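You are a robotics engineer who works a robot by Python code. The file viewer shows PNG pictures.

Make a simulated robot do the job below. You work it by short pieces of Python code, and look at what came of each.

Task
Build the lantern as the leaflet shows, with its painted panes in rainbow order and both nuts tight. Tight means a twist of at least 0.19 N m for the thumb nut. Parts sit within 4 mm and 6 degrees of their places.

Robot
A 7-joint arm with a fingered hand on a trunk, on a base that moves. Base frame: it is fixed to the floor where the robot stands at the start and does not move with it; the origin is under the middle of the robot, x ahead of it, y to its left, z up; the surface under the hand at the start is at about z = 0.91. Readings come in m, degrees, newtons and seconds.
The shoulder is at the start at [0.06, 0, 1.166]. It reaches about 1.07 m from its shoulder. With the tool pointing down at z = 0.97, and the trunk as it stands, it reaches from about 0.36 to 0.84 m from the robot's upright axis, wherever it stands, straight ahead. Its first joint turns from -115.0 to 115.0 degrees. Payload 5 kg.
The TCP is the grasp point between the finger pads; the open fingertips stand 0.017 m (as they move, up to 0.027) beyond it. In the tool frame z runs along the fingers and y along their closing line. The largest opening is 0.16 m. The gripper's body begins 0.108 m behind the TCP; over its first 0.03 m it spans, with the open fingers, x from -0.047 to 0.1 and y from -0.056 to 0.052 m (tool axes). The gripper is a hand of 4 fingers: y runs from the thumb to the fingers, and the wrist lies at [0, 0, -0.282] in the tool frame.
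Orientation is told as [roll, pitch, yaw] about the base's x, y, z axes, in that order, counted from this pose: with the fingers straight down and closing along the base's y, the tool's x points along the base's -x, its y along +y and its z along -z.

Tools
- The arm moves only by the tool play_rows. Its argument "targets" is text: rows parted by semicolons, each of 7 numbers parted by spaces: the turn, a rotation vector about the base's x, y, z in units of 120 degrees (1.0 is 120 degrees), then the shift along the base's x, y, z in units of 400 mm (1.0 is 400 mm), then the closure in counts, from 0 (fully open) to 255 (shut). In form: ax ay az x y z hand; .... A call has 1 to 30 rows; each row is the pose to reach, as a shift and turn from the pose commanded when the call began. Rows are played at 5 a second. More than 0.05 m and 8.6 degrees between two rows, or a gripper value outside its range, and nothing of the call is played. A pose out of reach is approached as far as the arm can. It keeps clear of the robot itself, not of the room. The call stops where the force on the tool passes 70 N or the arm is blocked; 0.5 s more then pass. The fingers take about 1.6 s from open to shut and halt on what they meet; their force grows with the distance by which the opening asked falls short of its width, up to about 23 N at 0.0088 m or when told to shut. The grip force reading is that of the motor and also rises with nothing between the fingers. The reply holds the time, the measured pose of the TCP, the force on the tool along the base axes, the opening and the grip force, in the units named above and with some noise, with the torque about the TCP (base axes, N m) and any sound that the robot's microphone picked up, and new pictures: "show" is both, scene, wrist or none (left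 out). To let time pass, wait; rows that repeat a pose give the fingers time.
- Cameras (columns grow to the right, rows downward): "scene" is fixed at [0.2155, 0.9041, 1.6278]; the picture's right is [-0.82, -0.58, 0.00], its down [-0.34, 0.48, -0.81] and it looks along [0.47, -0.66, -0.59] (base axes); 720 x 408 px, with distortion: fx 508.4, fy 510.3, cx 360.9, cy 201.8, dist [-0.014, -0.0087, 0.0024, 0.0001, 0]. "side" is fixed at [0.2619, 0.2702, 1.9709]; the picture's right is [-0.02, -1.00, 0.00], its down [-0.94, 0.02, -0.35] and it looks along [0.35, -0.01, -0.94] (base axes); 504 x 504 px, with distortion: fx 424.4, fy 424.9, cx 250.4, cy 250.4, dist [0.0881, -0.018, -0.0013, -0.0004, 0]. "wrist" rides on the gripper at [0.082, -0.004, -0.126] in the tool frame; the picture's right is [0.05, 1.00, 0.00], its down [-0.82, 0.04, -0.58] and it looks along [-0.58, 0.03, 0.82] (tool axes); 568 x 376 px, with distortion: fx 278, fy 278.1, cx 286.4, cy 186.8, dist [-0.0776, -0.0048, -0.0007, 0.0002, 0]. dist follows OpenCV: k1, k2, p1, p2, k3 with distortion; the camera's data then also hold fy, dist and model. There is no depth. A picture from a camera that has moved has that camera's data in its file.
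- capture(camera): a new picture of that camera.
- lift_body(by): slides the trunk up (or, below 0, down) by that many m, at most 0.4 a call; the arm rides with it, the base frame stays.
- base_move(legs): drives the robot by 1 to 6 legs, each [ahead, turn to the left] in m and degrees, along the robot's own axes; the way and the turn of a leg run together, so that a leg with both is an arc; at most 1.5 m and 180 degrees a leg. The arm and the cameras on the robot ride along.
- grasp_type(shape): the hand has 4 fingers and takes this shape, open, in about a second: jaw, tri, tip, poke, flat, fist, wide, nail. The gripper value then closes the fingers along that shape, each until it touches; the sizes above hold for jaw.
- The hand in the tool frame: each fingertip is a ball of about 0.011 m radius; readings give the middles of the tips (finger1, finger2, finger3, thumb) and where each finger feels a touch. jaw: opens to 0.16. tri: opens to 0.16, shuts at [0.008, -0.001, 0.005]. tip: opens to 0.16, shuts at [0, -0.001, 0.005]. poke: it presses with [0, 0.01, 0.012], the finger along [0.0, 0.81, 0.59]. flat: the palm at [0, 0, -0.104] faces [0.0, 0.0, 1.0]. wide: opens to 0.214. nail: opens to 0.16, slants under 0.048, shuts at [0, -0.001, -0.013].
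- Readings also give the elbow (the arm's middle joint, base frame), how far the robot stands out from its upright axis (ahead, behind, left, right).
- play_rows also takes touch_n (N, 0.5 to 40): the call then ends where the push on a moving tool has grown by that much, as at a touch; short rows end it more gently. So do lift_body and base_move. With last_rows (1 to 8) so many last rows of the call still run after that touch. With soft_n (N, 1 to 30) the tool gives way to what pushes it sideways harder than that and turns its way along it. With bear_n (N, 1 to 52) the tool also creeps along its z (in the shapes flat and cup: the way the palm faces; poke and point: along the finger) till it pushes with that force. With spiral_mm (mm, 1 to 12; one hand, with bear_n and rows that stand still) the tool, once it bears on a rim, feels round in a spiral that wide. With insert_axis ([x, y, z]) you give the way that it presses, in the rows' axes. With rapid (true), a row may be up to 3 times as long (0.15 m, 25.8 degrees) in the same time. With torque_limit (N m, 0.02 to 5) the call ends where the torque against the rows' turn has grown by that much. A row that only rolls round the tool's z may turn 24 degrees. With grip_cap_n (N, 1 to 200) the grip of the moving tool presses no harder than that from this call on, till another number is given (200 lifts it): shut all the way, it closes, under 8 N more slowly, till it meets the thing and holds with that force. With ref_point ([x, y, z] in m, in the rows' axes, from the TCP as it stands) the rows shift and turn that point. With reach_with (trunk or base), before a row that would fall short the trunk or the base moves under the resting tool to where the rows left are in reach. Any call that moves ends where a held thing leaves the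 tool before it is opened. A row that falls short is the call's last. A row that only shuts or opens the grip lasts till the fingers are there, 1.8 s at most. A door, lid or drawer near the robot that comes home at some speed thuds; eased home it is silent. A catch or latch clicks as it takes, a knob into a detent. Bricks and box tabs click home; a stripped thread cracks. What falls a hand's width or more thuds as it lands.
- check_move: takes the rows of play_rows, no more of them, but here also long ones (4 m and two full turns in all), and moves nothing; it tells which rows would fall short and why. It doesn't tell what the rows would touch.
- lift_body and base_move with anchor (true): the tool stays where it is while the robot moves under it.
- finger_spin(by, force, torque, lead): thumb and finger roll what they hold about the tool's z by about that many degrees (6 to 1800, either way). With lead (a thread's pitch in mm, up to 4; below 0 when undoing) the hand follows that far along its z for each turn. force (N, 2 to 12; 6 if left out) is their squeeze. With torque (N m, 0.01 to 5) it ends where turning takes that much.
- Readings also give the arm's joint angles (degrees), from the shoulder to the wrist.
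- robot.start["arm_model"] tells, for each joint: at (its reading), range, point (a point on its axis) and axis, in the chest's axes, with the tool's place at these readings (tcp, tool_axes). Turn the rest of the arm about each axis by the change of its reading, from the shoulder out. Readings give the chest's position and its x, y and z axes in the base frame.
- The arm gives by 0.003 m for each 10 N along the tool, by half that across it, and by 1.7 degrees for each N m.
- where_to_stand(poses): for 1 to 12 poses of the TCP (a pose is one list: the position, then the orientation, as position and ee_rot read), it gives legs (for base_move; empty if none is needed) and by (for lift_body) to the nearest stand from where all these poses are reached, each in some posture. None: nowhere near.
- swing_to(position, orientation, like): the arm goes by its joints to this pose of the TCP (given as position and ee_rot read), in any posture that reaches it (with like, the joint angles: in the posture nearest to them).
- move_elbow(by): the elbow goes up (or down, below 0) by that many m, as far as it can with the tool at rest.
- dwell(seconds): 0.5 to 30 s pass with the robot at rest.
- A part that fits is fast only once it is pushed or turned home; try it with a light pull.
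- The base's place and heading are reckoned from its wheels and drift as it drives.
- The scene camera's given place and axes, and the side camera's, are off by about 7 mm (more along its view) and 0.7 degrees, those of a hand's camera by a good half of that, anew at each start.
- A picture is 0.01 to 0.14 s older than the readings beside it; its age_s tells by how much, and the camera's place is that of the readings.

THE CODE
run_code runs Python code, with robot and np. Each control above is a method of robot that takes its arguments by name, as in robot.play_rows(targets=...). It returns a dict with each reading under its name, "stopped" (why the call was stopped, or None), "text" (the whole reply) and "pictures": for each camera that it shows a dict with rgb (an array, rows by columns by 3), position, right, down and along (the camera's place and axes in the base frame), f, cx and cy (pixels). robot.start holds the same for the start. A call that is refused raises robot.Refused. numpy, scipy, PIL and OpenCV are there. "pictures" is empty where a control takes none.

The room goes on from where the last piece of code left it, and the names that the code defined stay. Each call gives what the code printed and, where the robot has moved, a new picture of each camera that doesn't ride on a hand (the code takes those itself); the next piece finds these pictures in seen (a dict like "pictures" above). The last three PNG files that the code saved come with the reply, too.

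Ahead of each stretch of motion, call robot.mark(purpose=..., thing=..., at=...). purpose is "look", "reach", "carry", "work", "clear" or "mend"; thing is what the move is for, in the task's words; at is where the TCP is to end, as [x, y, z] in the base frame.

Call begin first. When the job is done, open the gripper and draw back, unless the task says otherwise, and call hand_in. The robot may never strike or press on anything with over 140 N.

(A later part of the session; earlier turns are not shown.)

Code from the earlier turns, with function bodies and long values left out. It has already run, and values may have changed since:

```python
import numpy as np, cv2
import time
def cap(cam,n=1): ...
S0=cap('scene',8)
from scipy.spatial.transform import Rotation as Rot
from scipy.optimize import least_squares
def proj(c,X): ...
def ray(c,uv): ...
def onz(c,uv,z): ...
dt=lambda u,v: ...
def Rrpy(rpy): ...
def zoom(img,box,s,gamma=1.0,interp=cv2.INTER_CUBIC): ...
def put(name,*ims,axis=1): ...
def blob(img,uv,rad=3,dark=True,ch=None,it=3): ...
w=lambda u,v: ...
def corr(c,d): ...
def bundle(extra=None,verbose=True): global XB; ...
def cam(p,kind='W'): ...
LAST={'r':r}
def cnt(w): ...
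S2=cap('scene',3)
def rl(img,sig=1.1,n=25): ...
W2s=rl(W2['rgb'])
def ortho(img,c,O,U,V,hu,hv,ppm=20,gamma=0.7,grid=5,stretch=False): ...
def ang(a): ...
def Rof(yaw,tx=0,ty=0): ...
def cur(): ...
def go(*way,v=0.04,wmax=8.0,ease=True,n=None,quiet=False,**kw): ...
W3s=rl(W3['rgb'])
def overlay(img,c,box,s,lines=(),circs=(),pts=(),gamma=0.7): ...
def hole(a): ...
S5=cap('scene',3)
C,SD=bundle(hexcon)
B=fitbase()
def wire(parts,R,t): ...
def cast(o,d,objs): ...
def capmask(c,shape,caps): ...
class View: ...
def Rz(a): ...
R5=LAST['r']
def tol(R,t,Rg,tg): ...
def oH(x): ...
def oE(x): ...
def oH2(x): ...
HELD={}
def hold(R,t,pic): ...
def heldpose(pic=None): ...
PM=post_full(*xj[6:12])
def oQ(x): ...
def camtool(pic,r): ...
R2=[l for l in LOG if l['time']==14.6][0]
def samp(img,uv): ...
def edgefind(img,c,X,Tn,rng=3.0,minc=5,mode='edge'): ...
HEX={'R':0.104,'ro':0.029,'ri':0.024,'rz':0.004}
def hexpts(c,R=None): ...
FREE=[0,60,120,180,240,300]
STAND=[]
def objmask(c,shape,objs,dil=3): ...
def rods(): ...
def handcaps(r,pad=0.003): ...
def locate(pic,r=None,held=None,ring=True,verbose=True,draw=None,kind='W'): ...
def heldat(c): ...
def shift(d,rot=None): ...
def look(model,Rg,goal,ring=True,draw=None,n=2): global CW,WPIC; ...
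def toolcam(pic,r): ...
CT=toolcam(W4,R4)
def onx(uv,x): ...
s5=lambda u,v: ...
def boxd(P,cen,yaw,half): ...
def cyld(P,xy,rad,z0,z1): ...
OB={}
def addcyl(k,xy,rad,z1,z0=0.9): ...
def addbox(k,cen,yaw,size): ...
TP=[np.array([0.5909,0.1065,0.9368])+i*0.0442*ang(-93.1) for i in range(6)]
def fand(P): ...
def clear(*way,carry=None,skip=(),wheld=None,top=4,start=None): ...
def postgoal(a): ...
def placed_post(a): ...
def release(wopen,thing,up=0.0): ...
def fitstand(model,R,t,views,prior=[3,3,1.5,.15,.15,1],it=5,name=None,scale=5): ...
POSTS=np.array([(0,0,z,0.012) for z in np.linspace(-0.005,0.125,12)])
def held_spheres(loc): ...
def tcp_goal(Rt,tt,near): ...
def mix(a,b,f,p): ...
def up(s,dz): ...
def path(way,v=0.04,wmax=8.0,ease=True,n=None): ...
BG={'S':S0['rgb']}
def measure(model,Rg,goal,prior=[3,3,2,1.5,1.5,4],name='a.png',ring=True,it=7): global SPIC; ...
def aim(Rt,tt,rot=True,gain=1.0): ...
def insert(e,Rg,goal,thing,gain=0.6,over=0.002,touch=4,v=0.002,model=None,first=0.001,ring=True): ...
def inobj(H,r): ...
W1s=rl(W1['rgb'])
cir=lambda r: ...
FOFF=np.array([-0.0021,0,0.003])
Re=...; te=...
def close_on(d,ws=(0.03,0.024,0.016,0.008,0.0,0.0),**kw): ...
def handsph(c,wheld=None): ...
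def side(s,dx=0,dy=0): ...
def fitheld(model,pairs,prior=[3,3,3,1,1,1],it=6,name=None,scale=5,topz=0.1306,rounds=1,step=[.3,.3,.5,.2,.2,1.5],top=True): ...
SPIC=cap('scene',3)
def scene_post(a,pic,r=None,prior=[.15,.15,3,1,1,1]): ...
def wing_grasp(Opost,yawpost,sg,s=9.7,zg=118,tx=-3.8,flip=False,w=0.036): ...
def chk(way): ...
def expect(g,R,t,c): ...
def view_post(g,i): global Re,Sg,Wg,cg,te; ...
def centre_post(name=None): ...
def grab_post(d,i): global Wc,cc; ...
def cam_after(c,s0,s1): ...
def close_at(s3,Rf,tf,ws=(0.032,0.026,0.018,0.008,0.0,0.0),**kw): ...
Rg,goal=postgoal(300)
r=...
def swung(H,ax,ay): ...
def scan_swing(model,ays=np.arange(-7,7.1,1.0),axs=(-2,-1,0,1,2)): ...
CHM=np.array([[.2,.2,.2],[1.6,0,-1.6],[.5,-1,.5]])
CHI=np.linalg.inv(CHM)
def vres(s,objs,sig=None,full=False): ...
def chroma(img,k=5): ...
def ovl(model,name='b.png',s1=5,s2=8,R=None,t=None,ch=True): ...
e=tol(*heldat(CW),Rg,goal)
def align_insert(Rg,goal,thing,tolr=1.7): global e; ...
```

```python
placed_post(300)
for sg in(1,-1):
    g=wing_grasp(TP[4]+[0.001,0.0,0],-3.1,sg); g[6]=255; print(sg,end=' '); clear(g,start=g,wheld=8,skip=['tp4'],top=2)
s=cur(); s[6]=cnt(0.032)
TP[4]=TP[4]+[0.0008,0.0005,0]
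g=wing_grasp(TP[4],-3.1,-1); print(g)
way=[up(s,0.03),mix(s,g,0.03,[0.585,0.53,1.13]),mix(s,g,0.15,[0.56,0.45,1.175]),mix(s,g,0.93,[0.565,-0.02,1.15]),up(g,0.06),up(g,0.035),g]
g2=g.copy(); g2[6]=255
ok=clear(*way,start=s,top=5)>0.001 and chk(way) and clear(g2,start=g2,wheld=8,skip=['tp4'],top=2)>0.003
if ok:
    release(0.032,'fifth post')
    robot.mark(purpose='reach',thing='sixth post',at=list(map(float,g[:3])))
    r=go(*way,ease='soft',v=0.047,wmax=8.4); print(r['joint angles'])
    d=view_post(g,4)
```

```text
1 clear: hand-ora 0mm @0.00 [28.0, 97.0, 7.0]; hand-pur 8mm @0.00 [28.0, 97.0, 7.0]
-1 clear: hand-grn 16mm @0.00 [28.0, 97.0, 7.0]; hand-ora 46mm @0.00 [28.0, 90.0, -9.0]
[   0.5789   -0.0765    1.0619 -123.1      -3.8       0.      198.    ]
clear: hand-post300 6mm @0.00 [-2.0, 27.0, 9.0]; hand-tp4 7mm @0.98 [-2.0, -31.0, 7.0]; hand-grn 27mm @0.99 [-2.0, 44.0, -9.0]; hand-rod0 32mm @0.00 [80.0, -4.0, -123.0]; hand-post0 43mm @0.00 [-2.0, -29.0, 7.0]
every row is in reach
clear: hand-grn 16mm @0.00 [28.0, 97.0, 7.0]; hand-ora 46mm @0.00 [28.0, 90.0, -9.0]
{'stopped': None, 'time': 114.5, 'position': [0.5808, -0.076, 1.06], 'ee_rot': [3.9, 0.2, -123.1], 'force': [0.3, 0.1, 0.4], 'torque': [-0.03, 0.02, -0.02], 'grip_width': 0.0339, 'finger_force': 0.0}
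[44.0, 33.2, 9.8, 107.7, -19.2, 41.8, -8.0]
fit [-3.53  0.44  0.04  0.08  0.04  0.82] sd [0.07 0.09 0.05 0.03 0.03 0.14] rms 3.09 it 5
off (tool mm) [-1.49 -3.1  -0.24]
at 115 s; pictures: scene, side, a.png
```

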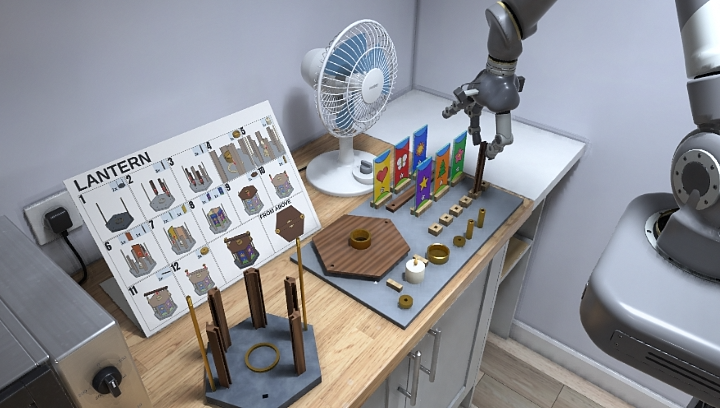

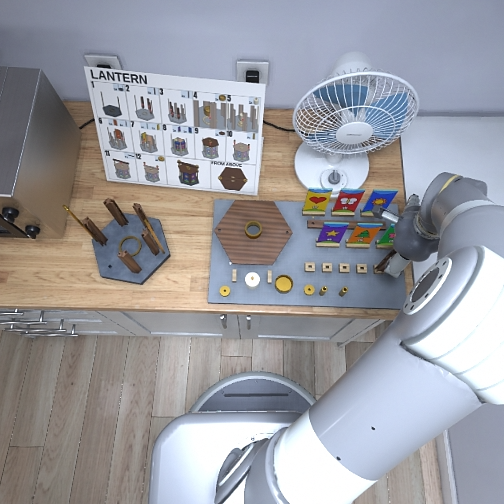

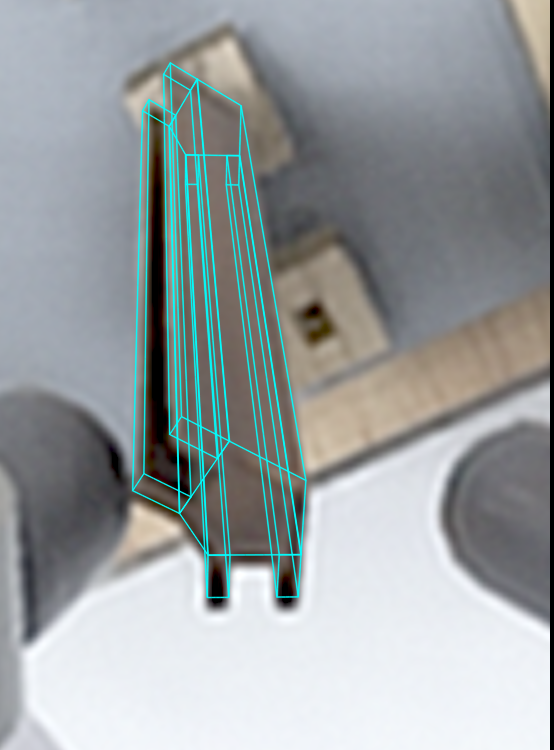

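```python
_loc=locate
import inspect
src_prior=np.radians(.15)
def locate(pic,r=None,held=None,ring=True,verbose=True,draw=None,kind='W',hexedge=True):
    img=np.float32(pic['rgb']); c0=cam(pic,kind); d=np.zeros(6); r=r or LAST['r']
    for it,rng in enumerate((6,3,2)):
        c=corr(c0,d); ob=rods()+STAND
        if held is not None: ob=ob+[(held,c['R']@HELD['R'],c['R']@HELD['t']+c['t'])]
        m=objmask(c,img.shape,ob,3)|capmask(c0,img.shape,handcaps(r))
        vis=lambda uv,e=6:(uv[:,0]>e)&(uv[:,1]>e)&(uv[:,0]<img.shape[1]-e-1)&(uv[:,1]<img.shape[0]-e-1)&~m[np.clip(uv[:,1],0,img.shape[0]-1).astype(int),np.clip(uv[:,0],0,img.shape[1]-1).astype(int)]
        X,N=hexpts(c); uv,n,ok=edgefind(img,c,X,N,rng); ok&=vis(uv); X,uv,n=X[ok],uv[ok],n[ok]; sg=np.full(len(X),0.5)
        if ring:
            A=np.array([ang(a) for a in range(0,360,15)]); Xr=B[:3]+[0,0,HEX['rz']]+HEX['rm']*A; u0=proj(c,Xr); nr=proj(c,Xr+A*1e-3)-u0; s=np.arange(-7,7.01,0.25)
            Pp=samp(img,u0[:,None]+nr[:,None]*s[None,:,None]); y=Pp[...,0]-0.6*Pp[...,2]; y=y-np.maximum(y[:,:3].mean(1),y[:,-3:].mean(1))[:,None]; pk=y.max(1); y=np.clip(y-0.45*pk[:,None],0,None)
            ur=u0+nr*((y*s).sum(1)/(y.sum(1)+1e-9))[:,None]; tgt=proj(c,Xr+np.cross(A,[0,0,1.])*1e-3)-u0; nn=np.c_[tgt[:,1],-tgt[:,0]]; nn/=np.linalg.norm(nn,axis=1,keepdims=True)
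            ok=vis(ur)&(pk>15); X=np.r_[X,Xr[ok]]; uv=np.r_[uv,ur[ok]]; n=np.r_[n,nn[ok]]; sg=np.r_[sg,np.full(ok.sum(),0.7)]
        nh=[]
        for a in FREE:
            u=proj(c,hole(a)); rad=0.0065*c['f']/((hole(a)-c['t'])@c['R'][:,2])
            if vis(u+np.array([[0,0],[3,0],[-3,0],[0,3],[0,-3]]),10).all():
                u=blob(img,u,rad); X=np.r_[X,[hole(a)]*2]; uv=np.r_[uv,[u,u]]; n=np.r_[n,np.eye(2)]; sg=np.r_[sg,.15,.15]; nh.append(a)
        def f(d,rob):
            e=((proj(corr(c0,d),X)-uv)*n).sum(1)/sg; e=np.sign(e)*rob*np.sqrt(np.log1p((e/rob)**2))
            return np.r_[e,(d-[.0015,-.002,-.0015,*np.radians([-.08,0,-.08])])/np.r_[[.002]*3,[np.radians(.1)]*3]]
        s_=least_squares(f,d,x_scale=1e-3,args=(1.0 if it else 5,)); d=s_.x
    c=corr(c0,d); e=((proj(c,X)-uv)*n).sum(1)
    if verbose: print('locate: n',len(X),'holes',nh,'med err %.2f'%np.median(np.abs(e)),'d',(d[:3]*1e3).round(1),np.degrees(d[3:]).round(2))
    if draw:
        o=zoom(img,(0,0,img.shape[1],img.shape[0]),2,0.7).copy(); o[cv2.resize(np.uint8(m),None,fx=2,fy=2)>0]//=2
        for u,ee in zip(uv,e): cv2.circle(o,tuple(int(v) for v in u*2+0.5),2,(0,255,0) if abs(ee)<0.6 else (255,0,0),-1)
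        put(draw,o)
    return c
s=cur(); d=Rof(*s[3:6])@[-0.0009,-0.0031,0]; s3=s.copy(); s3[:2]+=d[:2]; s3[2]+=0.001
r=close_at(s3,Re,te+d+[0,0,0.0015]); del OB['tp4']
Wc=cap('wrist',2); cc=cam(Wc); put('a.png',overlay(rl(Wc['rgb']),cc,(235,70,345,220),4,wire(PM[:5],*heldat(cc)),gamma=0.55))
Rg,goal=postgoal(240); s=cur(); g=tcp_goal(Rg,goal,18); print(g)
way=[up(s,0.05),mix(s,g,0.04,[0.565,-0.03,1.15]),mix(s,g,0.2,[0.555,0.1,1.175]),mix(s,g,0.85,[0.535,0.50,1.18]),mix(s,g,1,[0.57,0.61,1.17]),up(g,0.085),up(g,0.04),up(g,0.0175)]
if clear(*way,carry=held_spheres(POSTS),wheld=8,skip=[('held','base'),('held','table')],top=5)>0.003 and chk(way) and 0.008<r['grip_width']<0.0135:
    robot.mark(purpose='carry',thing='sixth post',at=list(map(float,g[:3])))
    r=go(*way,ease='soft',v=0.045,wmax=8.0); print(r['touch'])
    look(PM,Rg,goal); SPIC=cap('scene',2); scan_swing(PM,np.arange(-5,5.1,1.0),(-1,0,1))
    e=measure(PM,Rg,goal,prior=[3,3,2,1.5,1.5,4],name=None); ovl(PM)
```

```text
{'stopped': None, 'time': 117.4, 'position': [0.577, -0.0758, 1.0599], 'ee_rot': [3.9, 0.2, -123.1], 'force': [-0.5, 0.1, -0.3], 'torque': [0.02, -0.02, 0.05], 'grip_width': 0.0097, 'finger_force': 15.9}
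[[0.0289, 0.1019, 0.0008], [-0.0006, 0.0105, 0.0048], [-0.0307, 0.1021, 0.0016], [0.0001, -0.0173, 0.003]] [None, [-0.0004, 0.0033, 0.0045], None, [0.0001, -0.0072, 0.0041]]
[  0.6127   0.6209   1.0537  17.5836  -3.8     -0.     255.    ]
clear: hand-grn 16mm @0.00 [28.0, 97.0, 7.0]; held-post300 21mm @0.81 [8.0, -10.0, 129.0]; hand-post300 33mm @0.99 [-2.0, -29.0, -13.0]; hand-rod180 36mm @0.99 [-32.0, 45.0, -86.0]; hand-post180 36mm @0.99 [-2.0, -17.0, 7.0]
every row is in reach
{'stopped': None, 'time': 123.4, 'position': [0.6144, 0.6219, 1.0682], 'ee_rot': [3.8, 0.0, 17.3], 'force': [0.6, 0.0, -0.6], 'torque': [0.01, 0.04, 0.01], 'grip_width': 0.0096, 'finger_force': 16.5}
[None, [0.0002, 0.0029, 0.0041], None, [-0.0001, -0.0069, 0.004]]
locate: n 50 holes [] med err 0.12 d [-2.1 -1.8 -0.2] [-0.1  -0.08 -0.09]
offset [-0.75  0.96 14.42 -0.13  0.15 -0.19]
swing 1 -1.0 [ 691.  508.  342.   44.    0.  496. 1172. 1762. 2295. 2755. 3224.]
locate: n 50 holes [] med err 0.11 d [-2.2 -1.8 -0.2] [-0.1  -0.07 -0.09]
offset [-3.53  0.24 14.23 -0.49  1.51 -0.25]
fit [-0.05 -0.35  1.08 -0.88 -0.42 -1.97] sd [0.04 0.03 0.12 0.04 0.03 0.25] rms 2.95 it 4
measured [-3.1  -1.11 15.32 -1.4   1.09 -2.21]
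at 123 s; pictures: scene, side, a.png, b.png
```

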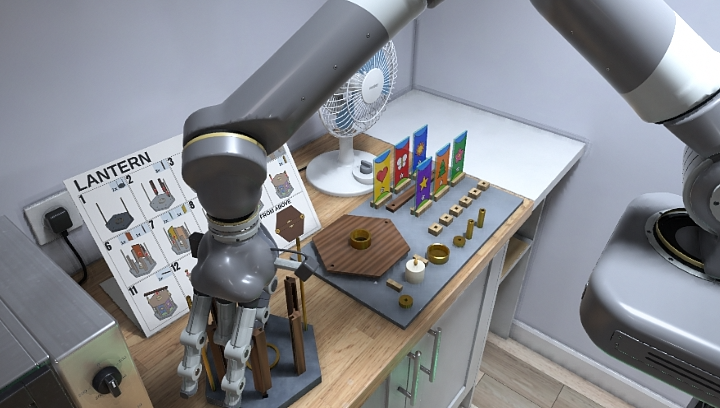

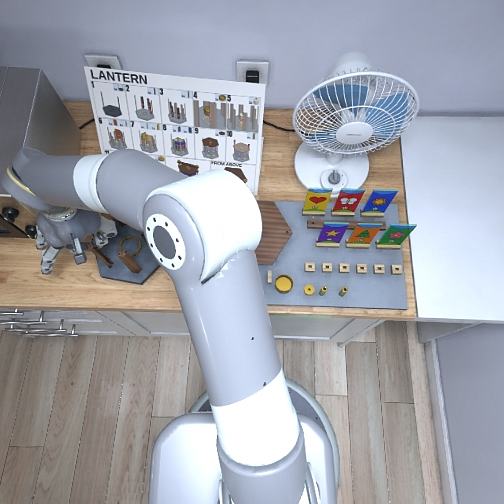

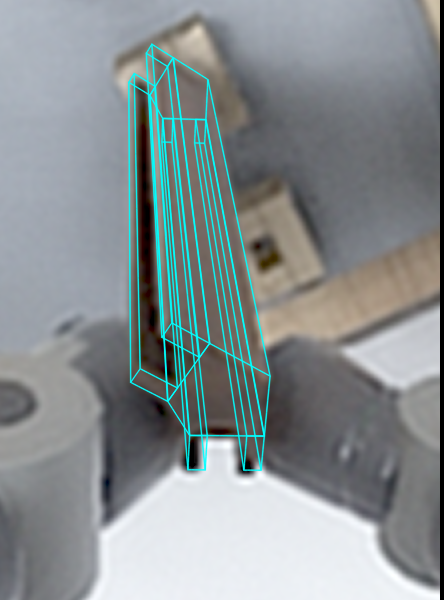

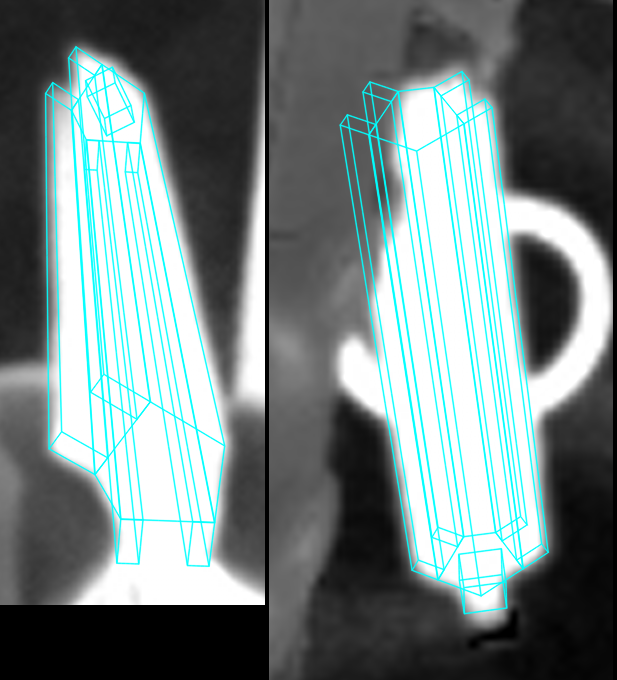

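```python
r=go(aim(Rg,goal+[0,0,0.0165]),n=3,ease=False,quiet=True)
e=measure(PM,Rg,goal,prior=[1,1,1,.5,.5,2],name=None)
if np.abs(e[:2]).max()<1.7 and abs(e[5])<2: e2=insert(e,Rg,goal,'sixth post',gain=0.75,over=0.004,touch=4,first=0.0005,v=0.0018)
```

```text
locate: n 50 holes [] med err 0.16 d [-0.5 -0.9 -0.1] [-0.11 -0.06 -0.08]
offset [-0.23  1.39 16.97  0.36  0.21 -0.12]
fit [ 0.01  0.06  0.11 -0.05  0.01 -0.17] sd [0.04 0.03 0.13 0.04 0.03 0.24] rms 2.82 it 4
measured [-0.24  1.39 17.07  0.31  0.22 -0.3 ]
{'stopped': "stopped in row 13: the force on the tool changed by as much as was asked; the commanded pose now lies on the row's line, as far along as the tool got", 'time': 127.7, 'position': [0.6149, 0.6246, 1.0527], 'ee_rot': [3.8, 1.7, 19.8], 'force': [-0.2, -0.8, 2.2], 'torque': [-0.01, 0.01, -0.02], 'grip_width': 0.0092, 'finger_force': 16.1}
locate: n 46 holes [] med err 0.14 d [-1.6 -2.2 -1.1] [-0.09 -0.07 -0.1 ]
offset [-0.47 -0.63  0.12  0.25  0.19  0.05]
at 128 s; pictures: scene, side
```

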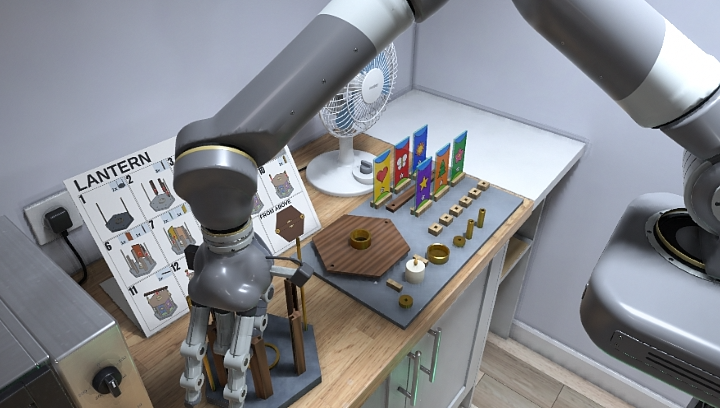

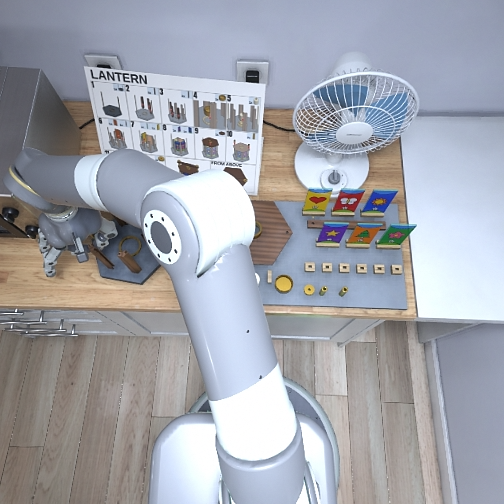

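```python
Rs=robot.start; r=LAST['r']; Sl=cap('scene',2); Dl=cap('side',2)
def tortho(pic,c,rr,U,off=(0,0,-0.10),hu=90,hv=105,ppm=3):
    p,R=np.array(rr['position']),Rrpy(rr['ee_rot']); O=p+R@(np.array(off)+FOFF); dd=R.T@(O-c['t']); print((dd/np.linalg.norm(dd)).round(2))
    return ortho(pic['rgb'],c,O,R@U,R@[0,0,-1],hu,hv,ppm,0.6,grid=20)
put('a.png',tortho(S0,C['S'],Rs,[1,0,0]),tortho(S2,C['S'],R2,[0,-1,0]),tortho(S5,C['S'],R5,[0,-1,0]))
put('b.png',zoom(Sl['rgb'],(170,220,320,408),5,0.6),zoom(Dl['rgb'],(20,170,130,285),7,0.7))
```

```text
[-0.19 -0.93  0.32]
[-0.8   0.41  0.43]
[-0.61  0.47  0.64]
at 128 s; pictures: a.png, b.png
```

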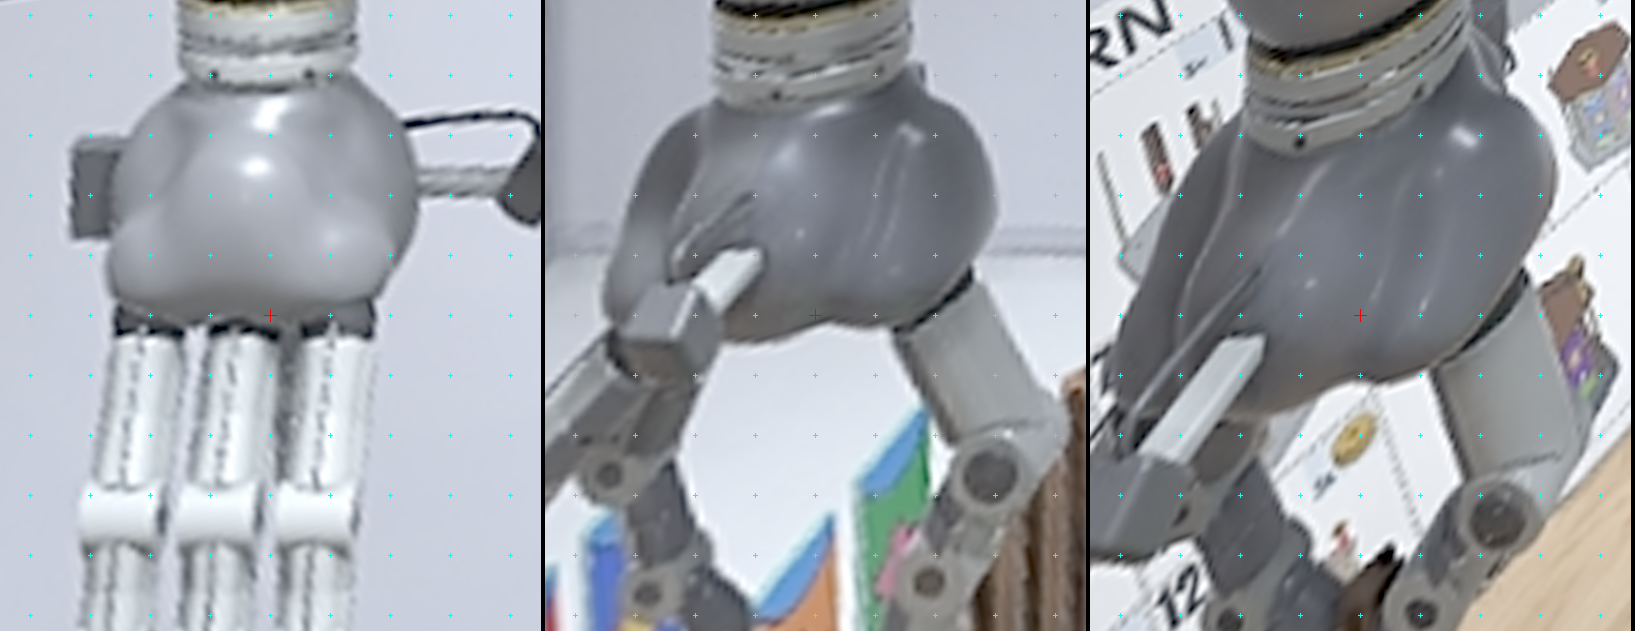

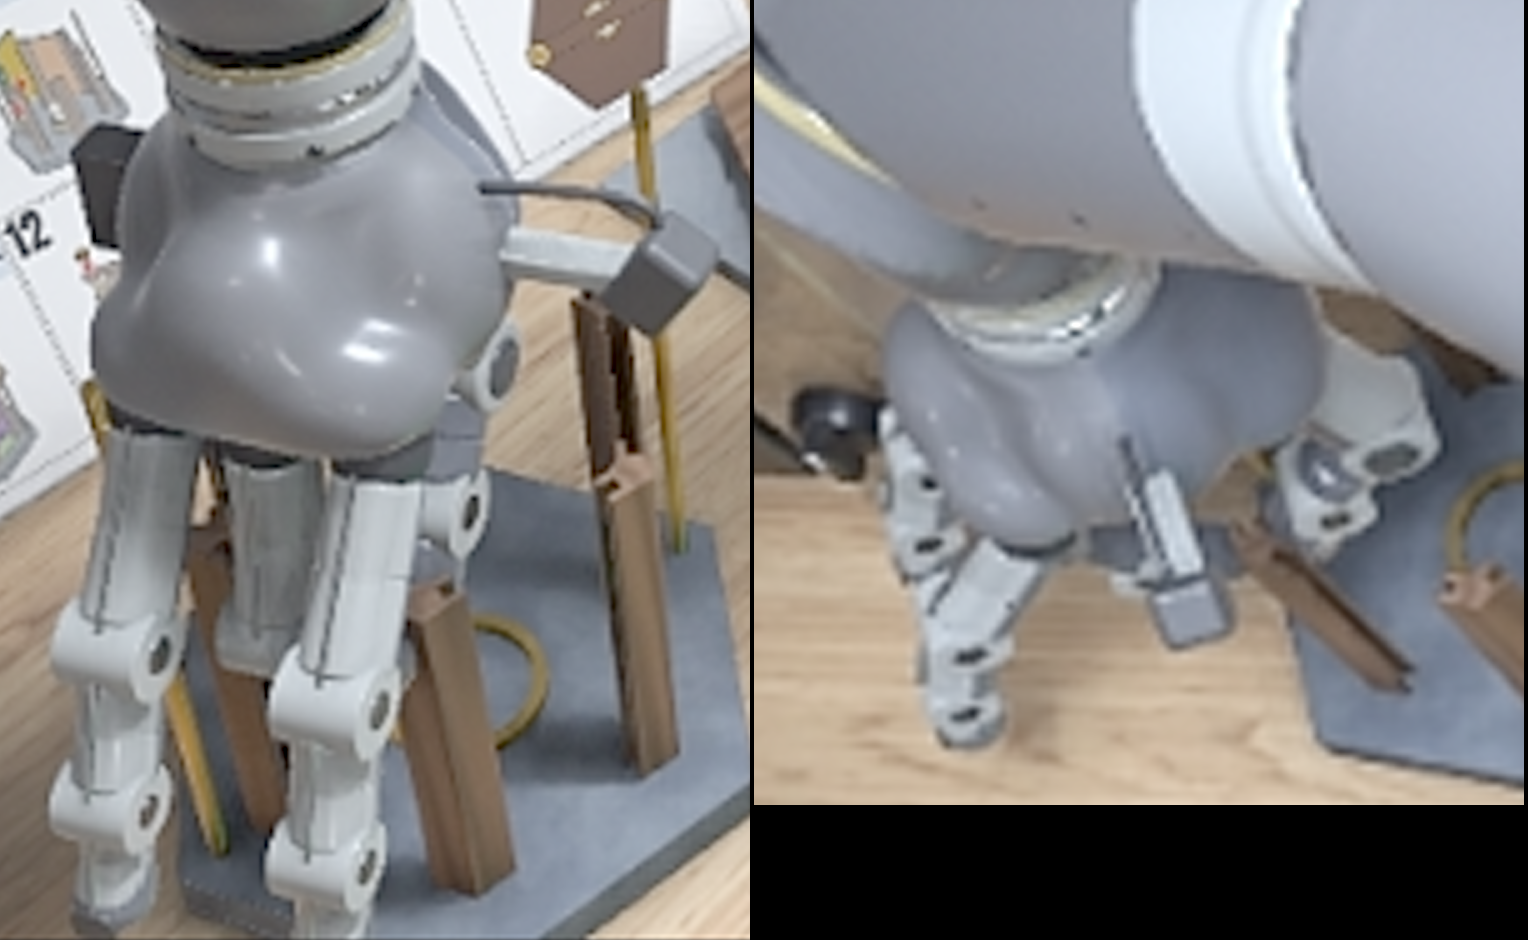

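```python
CTT=dict(CT,t=CT['t']-FOFF)
def onx(uv,x): d=ray(CTT,uv); return ((CTT['t']+d*(x*1e-3-CTT['t'][0])/d[0])*1e3)[1:].round(1)
for nm,J in {'open':[(1160,468,11.8),(1190,598,12.8),(284,418,13.8),(282,543,16.2),(1378,374,41.8),(1378,466,42.8)],
  '45':[(976,441,11.8),(1127,579,12.8),(503,425,13.8),(301,539,16.2)],
  'shut16':[(905,434,11.8),(1062,563,12.8),(577,428,13.8),(372,519,16.2),(1260,336,41.8),(1308,444,42.8)]}.items():
    print(nm,[onx(w(u,v),x).tolist() for u,v,x in J])
put('a.png',zoom(W3s,(60,100,568,300),3,0.7),zoom(rl(Wc['rgb']),(60,100,568,300),3,0.7),axis=0)
for k,uv,z in(('cup',[(449,620),(560,620)],0.938),('candle',[(268,596),(360,596)],0.9528)):
    P=onz(C['D'],np.array([dt(*u) for u in uv]),z); print(k,np.linalg.norm(P[0]-P[1]))
put('b.png',ortho(W2s,C['W2'],XB['cup'],[1,0,0],[0,1,0],30,30,8,1),ortho(W1s,C['W1'],XB['candle'],[1,0,0],[0,1,0],30,30,8,1.5),ortho(S0['rgb'],C['S'],XB['candle'],C['S']['R'][:,0],[0,0,1],30,45,8,1),ortho(S0['rgb'],C['S'],XB['cup'],C['S']['R'][:,0],[0,0,1],30,45,8,1))
```

```text
open [[84.6, -22.0], [69.4, -59.1], [-86.7, -21.5], [-66.8, -58.6], [105.8, -35.4], [78.5, -65.6]]
45 [[48.4, -15.3], [60.7, -55.1], [-44.2, -20.6], [-64.5, -57.5]]
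shut16 [[34.1, -14.0], [51.2, -51.9], [-30.2, -20.5], [-55.9, -52.2], [90.2, -23.8], [70.9, -61.3]]
cup 0.04659440897304336
candle 0.03823000196384357
at 128 s; pictures: a.png, b.png
```

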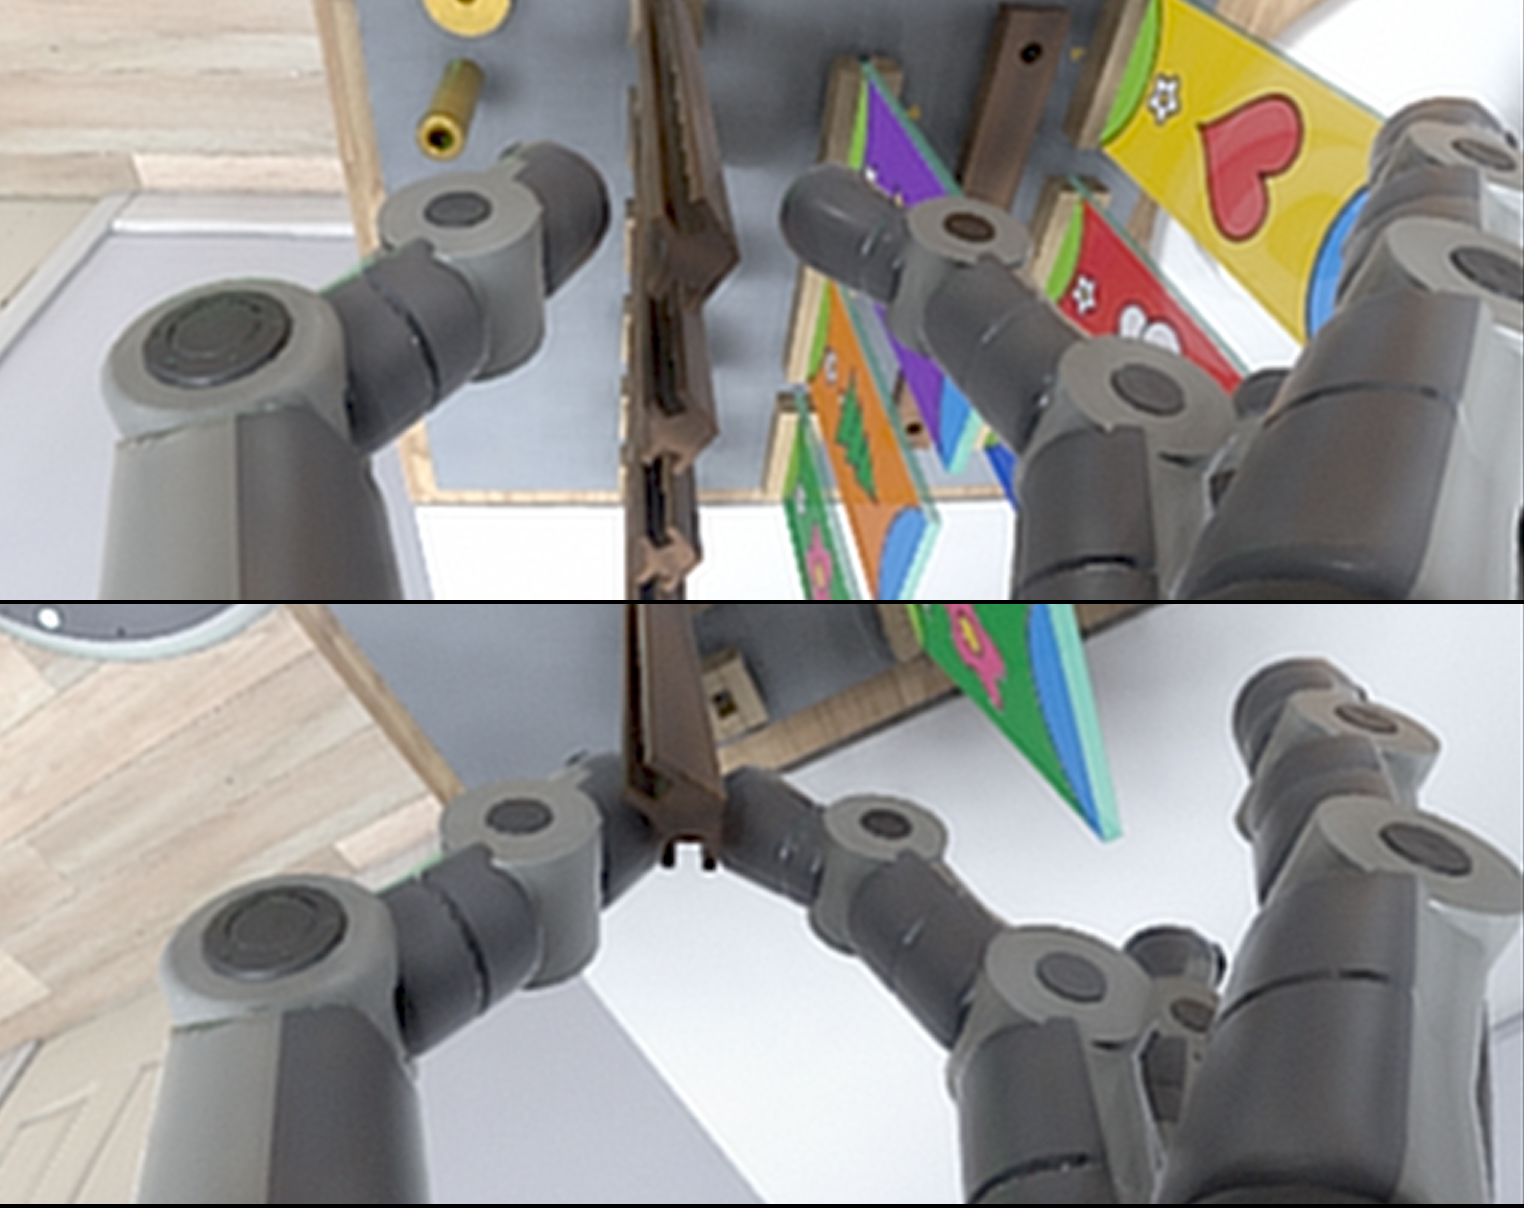

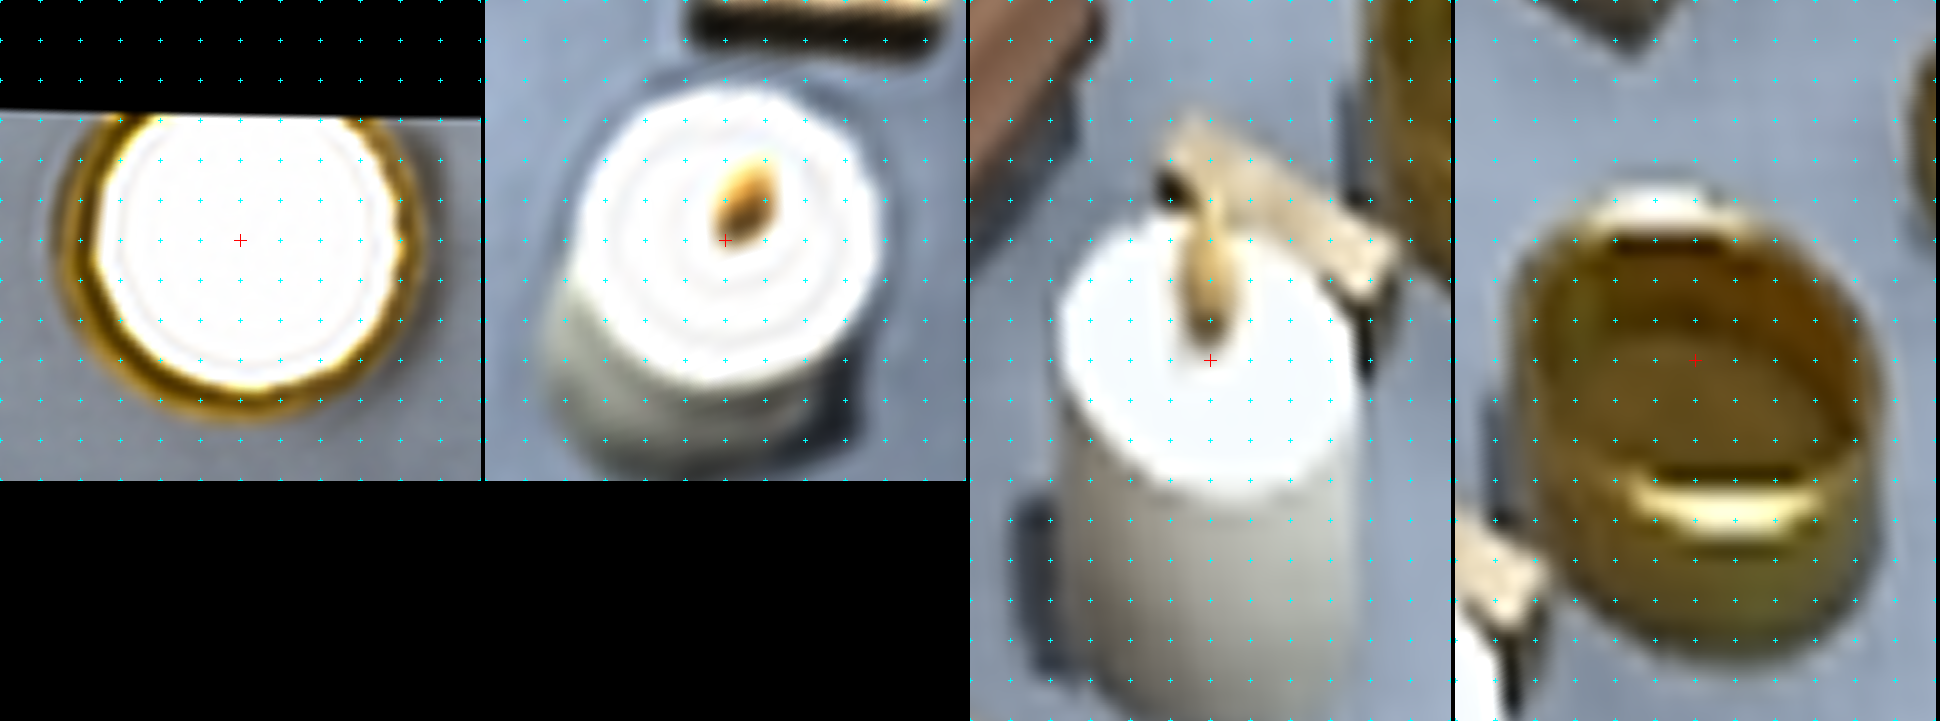

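```python
def chain(js,x,rl_,kn):
    S=[]
    for (a,b),rr in zip(zip(js[:-1],js[1:]),rl_):
        n=int(np.hypot(b[0]-a[0],b[1]-a[1])/5)+2; S.append(np.c_[np.full(n,x),np.linspace(a,b,n),np.full(n,rr)])
    for j,(rr,hl) in zip(js[1:3],kn):
        th=np.arange(12)*np.pi/6
        for sx in(-1,0,1): S.append(np.c_[np.full(12,x+sx*(hl-3)),j[0]+(rr-3)*np.cos(th),j[1]+(rr-3)*np.sin(th),np.full(12,3)])
    return np.concatenate(S)
def fing(y,x=0):
    I=lambda a:np.interp(y,[9,13,29.8,90],a)
    return chain([(y,5.5),(I([30.7,34.1,48.4,84.6]),I([-13.7,-14,-15.3,-22])),(I([48.8,51.2,60.7,69.4]),I([-51.3,-51.9,-55.1,-59])),(33,-116)],x,[10,10.5,11.5],[(10.5,11.6),(12,12.4)])
def thumb(y):
    I=lambda a:np.interp(y,[12,17.4,34.1,93.8],a)
    return chain([(-y,3.7),(-I([25.7,30.2,44.2,86.7]),-20.6),(-I([53,55.9,64.5,66.8]),I([-50.5,-52.2,-57.5,-58.6])),(-33,-115)],0,[12.7,12.7,14.5],[(12.7,13.5),(14.6,15.8)])
def spare(x,f):
    I=lambda a,b:np.array(a)*(1-f)+np.array(b)*f
    return chain([I((124.3,-14.4),(96,4.5)),I((105.8,-35.4),(89,-23.5)),I((78.5,-65.6),(70.5,-61)),(33,-116)],x,[10,10.5,11.5],[(10.5,11.6),(12,12.4)])
def palm(box=False):
    S=[]
    for el in np.radians([0,20,40,60,90]):
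        for a in np.radians(np.arange(0,360,20)): S.append((40*np.cos(el)*np.cos(a),32*np.cos(el)*np.sin(a),-138+24*np.sin(el),10))
    S+=[(x,31,-123,19) for x in np.linspace(-30,30,7)]+[(0,-30,z,27) for z in(-132,-150)]+[(84,-6,-133,17),(70,-5,-138,7),(58,-5,-140,7),(-57,0,-142,18),(0,0,-190,32)]
    if box: S+=[(x,y,-107,3) for x in np.linspace(-47,47,12) for y in np.linspace(-53,49,13)]
    return np.array(S,float)
PALM=palm()
def hand2(shape,yf,yt,f):
    S=[PALM,thumb(yt),fing(yf)]
    S+={'tip':lambda:[spare(30,f),spare(-30,f)],'tri':lambda:[fing(yf,30),spare(-30,f)],'jaw':lambda:[fing(yf,30),fing(yf,-30)]}[shape]()
    return np.concatenate(S)
# 2D distance map of the posts, lantern frame, mm
res_=0.25; N_=int(400/res_); img_=np.ones((N_,N_),np.uint8)
for a in range(0,360,60):
    for P in PM[:5]: cv2.fillConvexPoly(img_,np.int32(np.round(((np.c_[P['poly']*1e3+[71.9,0],np.zeros(len(P['poly']))]@Rz(a).T)[:,:2]+200)/res_)),0)
DP=(cv2.distanceTransform(img_,cv2.DIST_L2,5)-cv2.distanceTransform(1-img_,cv2.DIST_L2,5))*res_
def lclear(P,rad):
    i=np.clip(((P[...,:2]+200)/res_).round().astype(int),0,N_-1); d2=DP[i[...,1],i[...,0]]; dz=P[...,2]-130.6
    d=np.where(dz>0,np.hypot(np.maximum(d2,0),dz),np.where(d2>0,d2,np.maximum(d2,dz)))
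    r2=np.hypot(np.abs(P[...,0])-88.7,P[...,1])-3; dr=np.hypot(np.maximum(r2,0),np.maximum(P[...,2]-206,0))
    return np.minimum(d,dr)-rad
def place_hand(S,yf,yt,kind,psi,al,ga,hf):
    """points in the lantern frame; hf: height of the finger ball's middle"""
    R=Rof(0,0,0)@Rot.from_euler('XY',[-al,ga],degrees=True).as_matrix()
    F=R@[0,yf,5.5]; T=R@[0,-yt,3.7]
    cy={'dia':(F[1]-10+T[1]+13)/2,'fin':(F[1]-10+T[1]+13)/2+21.3,'thin':(F[1]-10+T[1]+13)/2-21.3}[kind]
    o=np.array([(F[0]+T[0])/2,cy,F[2]-hf]); P=S[:,:3]@R.T-o
    return np.einsum('kij,nj->kni',np.array([Rz(p) for p in np.atleast_1d(psi)]),P),(T-o),R,o
PS=np.arange(0,180,1.5)
def search(shape,kind,w0,w1,hf,als,gas,f0,f1,top=4):
    out=[]
    for al in als:
        ca=np.cos(np.radians(al)); h0=(w0+23)/ca/2; y0=(h0-1.5-1,h0+1.5-1); y1=(y0[0]+(w1-w0)/2+1,y0[1]+(w1-w0)/2+1)
        S=np.r_[hand2(shape,*y0,f0),hand2(shape,*y1,f1)]
        for ga in gas:
            P,T,R,o=place_hand(S,*y0,kind,PS,al,ga,hf); cl=lclear(P,S[:,3]); m=cl.min(1); k=m.argmax()
            out.append((m[k].round(1),al,ga,PS[k],T[2].round(1),S[cl[k].argmin(),:3].round().tolist()))
    out.sort(key=lambda a:-a[0]); print(shape,kind,'hf',hf); [print('   ',o) for o in out[:top]]; return out
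t0=time.time()
for sh in('tip','tri','jaw'):
    search(sh,'fin',3,11,14,range(-12,13,4),range(-24,25,4),1,0.5,3)
for sh in('tip','tri','jaw'):
    search(sh,'dia',37.5,44,40,range(0,25,3),range(-28,29,4),0,0,4)
print(time.time()-t0)
```

```text
tip fin hf 14
    (np.float64(-4.0), 0, -8, np.float64(78.0), np.float64(15.8), [0.0, -48.0, -42.0])
    (np.float64(-4.0), 0, 8, np.float64(102.0), np.float64(15.8), [0.0, -48.0, -42.0])
    (np.float64(-5.0), 4, -8, np.float64(18.0), np.float64(14.1), [23.0, -16.0, -123.0])
tri fin hf 14
    (np.float64(0.2), -12, -8, np.float64(130.5), np.float64(20.9), [30.0, 31.0, -123.0])
    (np.float64(-2.2), -8, -8, np.float64(127.5), np.float64(19.1), [-39.0, 82.0, -24.0])
    (np.float64(-2.5), -4, -4, np.float64(72.0), np.float64(17.5), [-39.0, 70.0, -52.0])
jaw fin hf 14
    (np.float64(5.7), 0, 0, np.float64(0.0), np.float64(15.8), [0.0, -30.0, -132.0])
    (np.float64(4.0), -4, -4, np.float64(66.0), np.float64(17.5), [-39.0, 62.0, -52.0])
    (np.float64(4.0), -4, 4, np.float64(114.0), np.float64(17.5), [39.0, 62.0, -52.0])
tip dia hf 40
    (np.float64(-1.2), 12, -12, np.float64(15.0), np.float64(29.3), [9.0, 70.0, -55.0])
    (np.float64(-1.2), 12, 12, np.float64(105.0), np.float64(29.3), [-9.0, 70.0, -55.0])
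    (np.float64(-1.5), 15, -12, np.float64(13.5), np.float64(26.0), [30.0, 49.0, -98.0])
    (np.float64(-1.5), 15, 12, np.float64(166.5), np.float64(26.0), [-30.0, 49.0, -98.0])
tri dia hf 40
    (np.float64(1.1), 18, -8, np.float64(72.0), np.float64(22.7), [-13.0, -58.0, -47.0])
    (np.float64(0.7), 15, -8, np.float64(12.0), np.float64(26.0), [21.0, 69.0, -51.0])
    (np.float64(-0.6), 12, -8, np.float64(73.5), np.float64(29.3), [-13.0, -63.0, -45.0])
    (np.float64(-1.2), 12, 12, np.float64(105.0), np.float64(29.3), [-9.0, 70.0, -55.0])
jaw dia hf 40
    (np.float64(1.0), 18, -8, np.float64(10.5), np.float64(22.7), [-39.0, 57.0, -12.0])
    (np.float64(1.0), 18, 8, np.float64(169.5), np.float64(22.7), [39.0, 57.0, -12.0])
    (np.float64(0.9), 21, -4, np.float64(9.0), np.float64(19.2), [23.0, -16.0, -123.0])
    (np.float64(0.9), 21, 4, np.float64(171.0), np.float64(19.2), [-23.0, -16.0, -123.0])
23.093481302261353
at 128 s; pictures: none, as the robot has not moved
```

```python
def rim_pose(al,ga,xo,hf,yf=10.5,yt=14.):
    R=Rof(0,0,0)@Rot.from_euler('XY',[-al,ga],degrees=True).as_matrix(); F=R@[0,yf,5.5]; T=R@[0,-yt,3.7]
    m=(F*13+T*10)/23; m[1]=(F[1]-10+T[1]+13)/2
    o=np.array([m[0]-xo,m[1]+np.sqrt(21.3**2-xo**2),F[2]-hf]); return R,o   # xo>0 here is toward the tool's -x times -1
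def cup_gap(P,rad,lift):
    rr=np.hypot(P[:,0],P[:,1]); return (np.hypot(np.maximum(rr-22.75,0),np.maximum(P[:,2]-18-lift,0))-rad).min()
PS=np.arange(0,180,1.0); RZ=np.array([Rz(p) for p in PS])
def best_psi(P,S):
    cl=lclear(np.einsum('kij,nj->kni',RZ,P),S[:,3]); m=cl.min(1); k=m.argmax(); return round(float(m[k]),1),float(PS[k]),S[cl[k].argmin(),:3].round().tolist()
S=np.r_[hand2('tri',10.5,14,1),hand2('tri',16,19,0.5)]; f1=fing(10.5,30)
for hf in(14,18,22):
    out=[]
    for al in(-8,-4,0,4):
        for ga in(-12,-8,-4,0):
            for xo in(-8,-5.5,-3):
                R,o=rim_pose(al,ga,xo,hf); P1=f1[:,:3]@R.T-o
                out.append((*best_psi(S[:,:3]@R.T-o,S),'al',al,'ga',ga,'xo',xo,'f1gap',round(float(cup_gap(P1,f1[:,3],hf-14)),1),'f1z',round(float(P1[0,2]-hf+14),1)))
    out.sort(key=lambda a:-a[0]); print('hf',hf); [print('  ',o) for o in out[:5]]
def candle_pose(sk,tau,ga,hb,hf=31):
    ca=np.cos(np.radians(sk)); h0=(37.5+23)/ca/2; y0=(h0-2.5,h0+0.5)
    R=Rof(0,0,0)@Rot.from_euler('XY',[-sk,ga],degrees=True).as_matrix(); F=R@[0,y0[0],5.5]; T=R@[0,-y0[1],3.7]
    o=np.array([(F[0]+T[0])/2,(F[1]-10+T[1]+13)/2,F[2]-hf]); Q=Rot.from_euler('x',tau,degrees=True).as_matrix()
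    return Q@R,Q@o-[0,0,hb],y0
for sh in('jaw','tri'):
  for hb in(7,12):
    out=[]
    for sk in(4,8,12):
        for tau in(6,10):
            for ga in((-8,-4,0) if sh=='jaw' else(-12,-8,-4)):
                R,o,y0=candle_pose(sk,tau,ga,hb); S=np.r_[hand2(sh,*y0,0),hand2(sh,y0[0]+3,y0[1]+3,0)]; Tb=thumb(y0[1])
                out.append((*best_psi(S[:,:3]@R.T-o,S),'skew',sk,'tau',tau,'ga',ga,'thumb-cup',round(float(cup_gap(Tb[:,:3]@R.T-o,Tb[:,3],0)),1)))
    out.sort(key=lambda a:-a[0]); print(sh,'hb',hb); [print('  ',o) for o in out[:4]]
```

```text
hf 14
   (1.2, 133.0, [30.0, 31.0, -123.0], 'al', 0, 'ga', -4, 'xo', -5.5, 'f1gap', 3.2, 'f1z', 11.9)
   (1.1, 72.0, [-39.0, 66.0, -69.0], 'al', -4, 'ga', 0, 'xo', -8, 'f1gap', 5.4, 'f1z', 14.0)
   (1.0, 132.0, [-39.0, 63.0, -56.0], 'al', -8, 'ga', 0, 'xo', -8, 'f1gap', 5.3, 'f1z', 14.0)
   (1.0, 132.0, [-39.0, 70.0, -52.0], 'al', 0, 'ga', 0, 'xo', -8, 'f1gap', 5.5, 'f1z', 14.0)
   (0.7, 127.0, [-39.0, 66.0, -53.0], 'al', -8, 'ga', -4, 'xo', -8, 'f1gap', 5.6, 'f1z', 11.9)
hf 18
   (2.6, 72.0, [-13.0, -48.0, -41.0], 'al', 0, 'ga', -4, 'xo', -5.5, 'f1gap', 3.2, 'f1z', 11.9)
   (2.6, 72.0, [23.0, -16.0, -123.0], 'al', 4, 'ga', -4, 'xo', -5.5, 'f1gap', 3.2, 'f1z', 11.9)
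   (2.1, 133.0, [30.0, 31.0, -123.0], 'al', 4, 'ga', -4, 'xo', -8, 'f1gap', 5.7, 'f1z', 11.9)
   (1.6, 128.0, [30.0, 31.0, -123.0], 'al', -8, 'ga', -4, 'xo', -8, 'f1gap', 5.6, 'f1z', 11.9)
   (1.5, 74.0, [30.0, 31.0, -123.0], 'al', 0, 'ga', -4, 'xo', -8, 'f1gap', 5.6, 'f1z', 11.9)
hf 22
   (3.9, 11.0, [30.0, 43.0, -84.0], 'al', 4, 'ga', -4, 'xo', -8, 'f1gap', 5.7, 'f1z', 11.9)
   (2.6, 129.0, [-39.0, 66.0, -53.0], 'al', -8, 'ga', -4, 'xo', -8, 'f1gap', 5.6, 'f1z', 11.9)
   (2.6, 10.0, [30.0, 35.0, -107.0], 'al', 0, 'ga', -4, 'xo', -8, 'f1gap', 5.6, 'f1z', 11.9)
   (2.6, 72.0, [-13.0, -48.0, -41.0], 'al', 0, 'ga', -4, 'xo', -5.5, 'f1gap', 3.2, 'f1z', 11.9)
   (2.6, 72.0, [-13.0, -48.0, -41.0], 'al', 4, 'ga', -4, 'xo', -5.5, 'f1gap', 3.2, 'f1z', 11.9)
jaw hb 7
   (4.0, 0.0, [-23.0, -16.0, -123.0], 'skew', 12, 'tau', 10, 'ga', 0, 'thumb-cup', -0.9)
   (3.6, 0.0, [39.0, 69.0, -51.0], 'skew', 8, 'tau', 10, 'ga', 0, 'thumb-cup', 1.6)
   (3.5, 69.0, [0.0, -30.0, -132.0], 'skew', 8, 'tau', 10, 'ga', -8, 'thumb-cup', 1.6)
   (3.3, 2.0, [-39.0, 56.0, -12.0], 'skew', 8, 'tau', 10, 'ga', -4, 'thumb-cup', 1.6)
jaw hb 12
   (5.4, 0.0, [39.0, 56.0, -12.0], 'skew', 12, 'tau', 10, 'ga', 0, 'thumb-cup', 1.5)
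   (5.0, 8.0, [-10.0, -53.0, -16.0], 'skew', 8, 'tau', 10, 'ga', -8, 'thumb-cup', 4.8)
   (5.0, 2.0, [15.0, -10.0, -117.0], 'skew', 12, 'tau', 10, 'ga', -4, 'thumb-cup', 1.5)
   (4.5, 68.0, [-39.0, 56.0, -12.0], 'skew', 12, 'tau', 6, 'ga', -8, 'thumb-cup', 2.2)
tri hb 7
   (1.5, 71.0, [-39.0, 78.0, -57.0], 'skew', 4, 'tau', 10, 'ga', -8, 'thumb-cup', 4.6)
   (1.5, 11.0, [-39.0, 83.0, -58.0], 'skew', 8, 'tau', 10, 'ga', -8, 'thumb-cup', 1.6)
   (1.3, 71.0, [-39.0, 74.0, -58.0], 'skew', 8, 'tau', 6, 'ga', -8, 'thumb-cup', 1.9)
   (1.3, 72.0, [-10.0, -54.0, -21.0], 'skew', 12, 'tau', 6, 'ga', -8, 'thumb-cup', -0.9)
tri hb 12
   (2.0, 10.0, [-30.0, 91.0, -52.0], 'skew', 12, 'tau', 10, 'ga', -8, 'thumb-cup', 1.5)
   (1.5, 71.0, [-39.0, 78.0, -57.0], 'skew', 4, 'tau', 10, 'ga', -8, 'thumb-cup', 8.4)
   (1.5, 11.0, [-39.0, 83.0, -58.0], 'skew', 8, 'tau', 10, 'ga', -8, 'thumb-cup', 4.8)
   (1.3, 71.0, [-39.0, 74.0, -58.0], 'skew', 8, 'tau', 6, 'ga', -8, 'thumb-cup', 5.8)
at 128 s; pictures: none, as the robot has not moved
```

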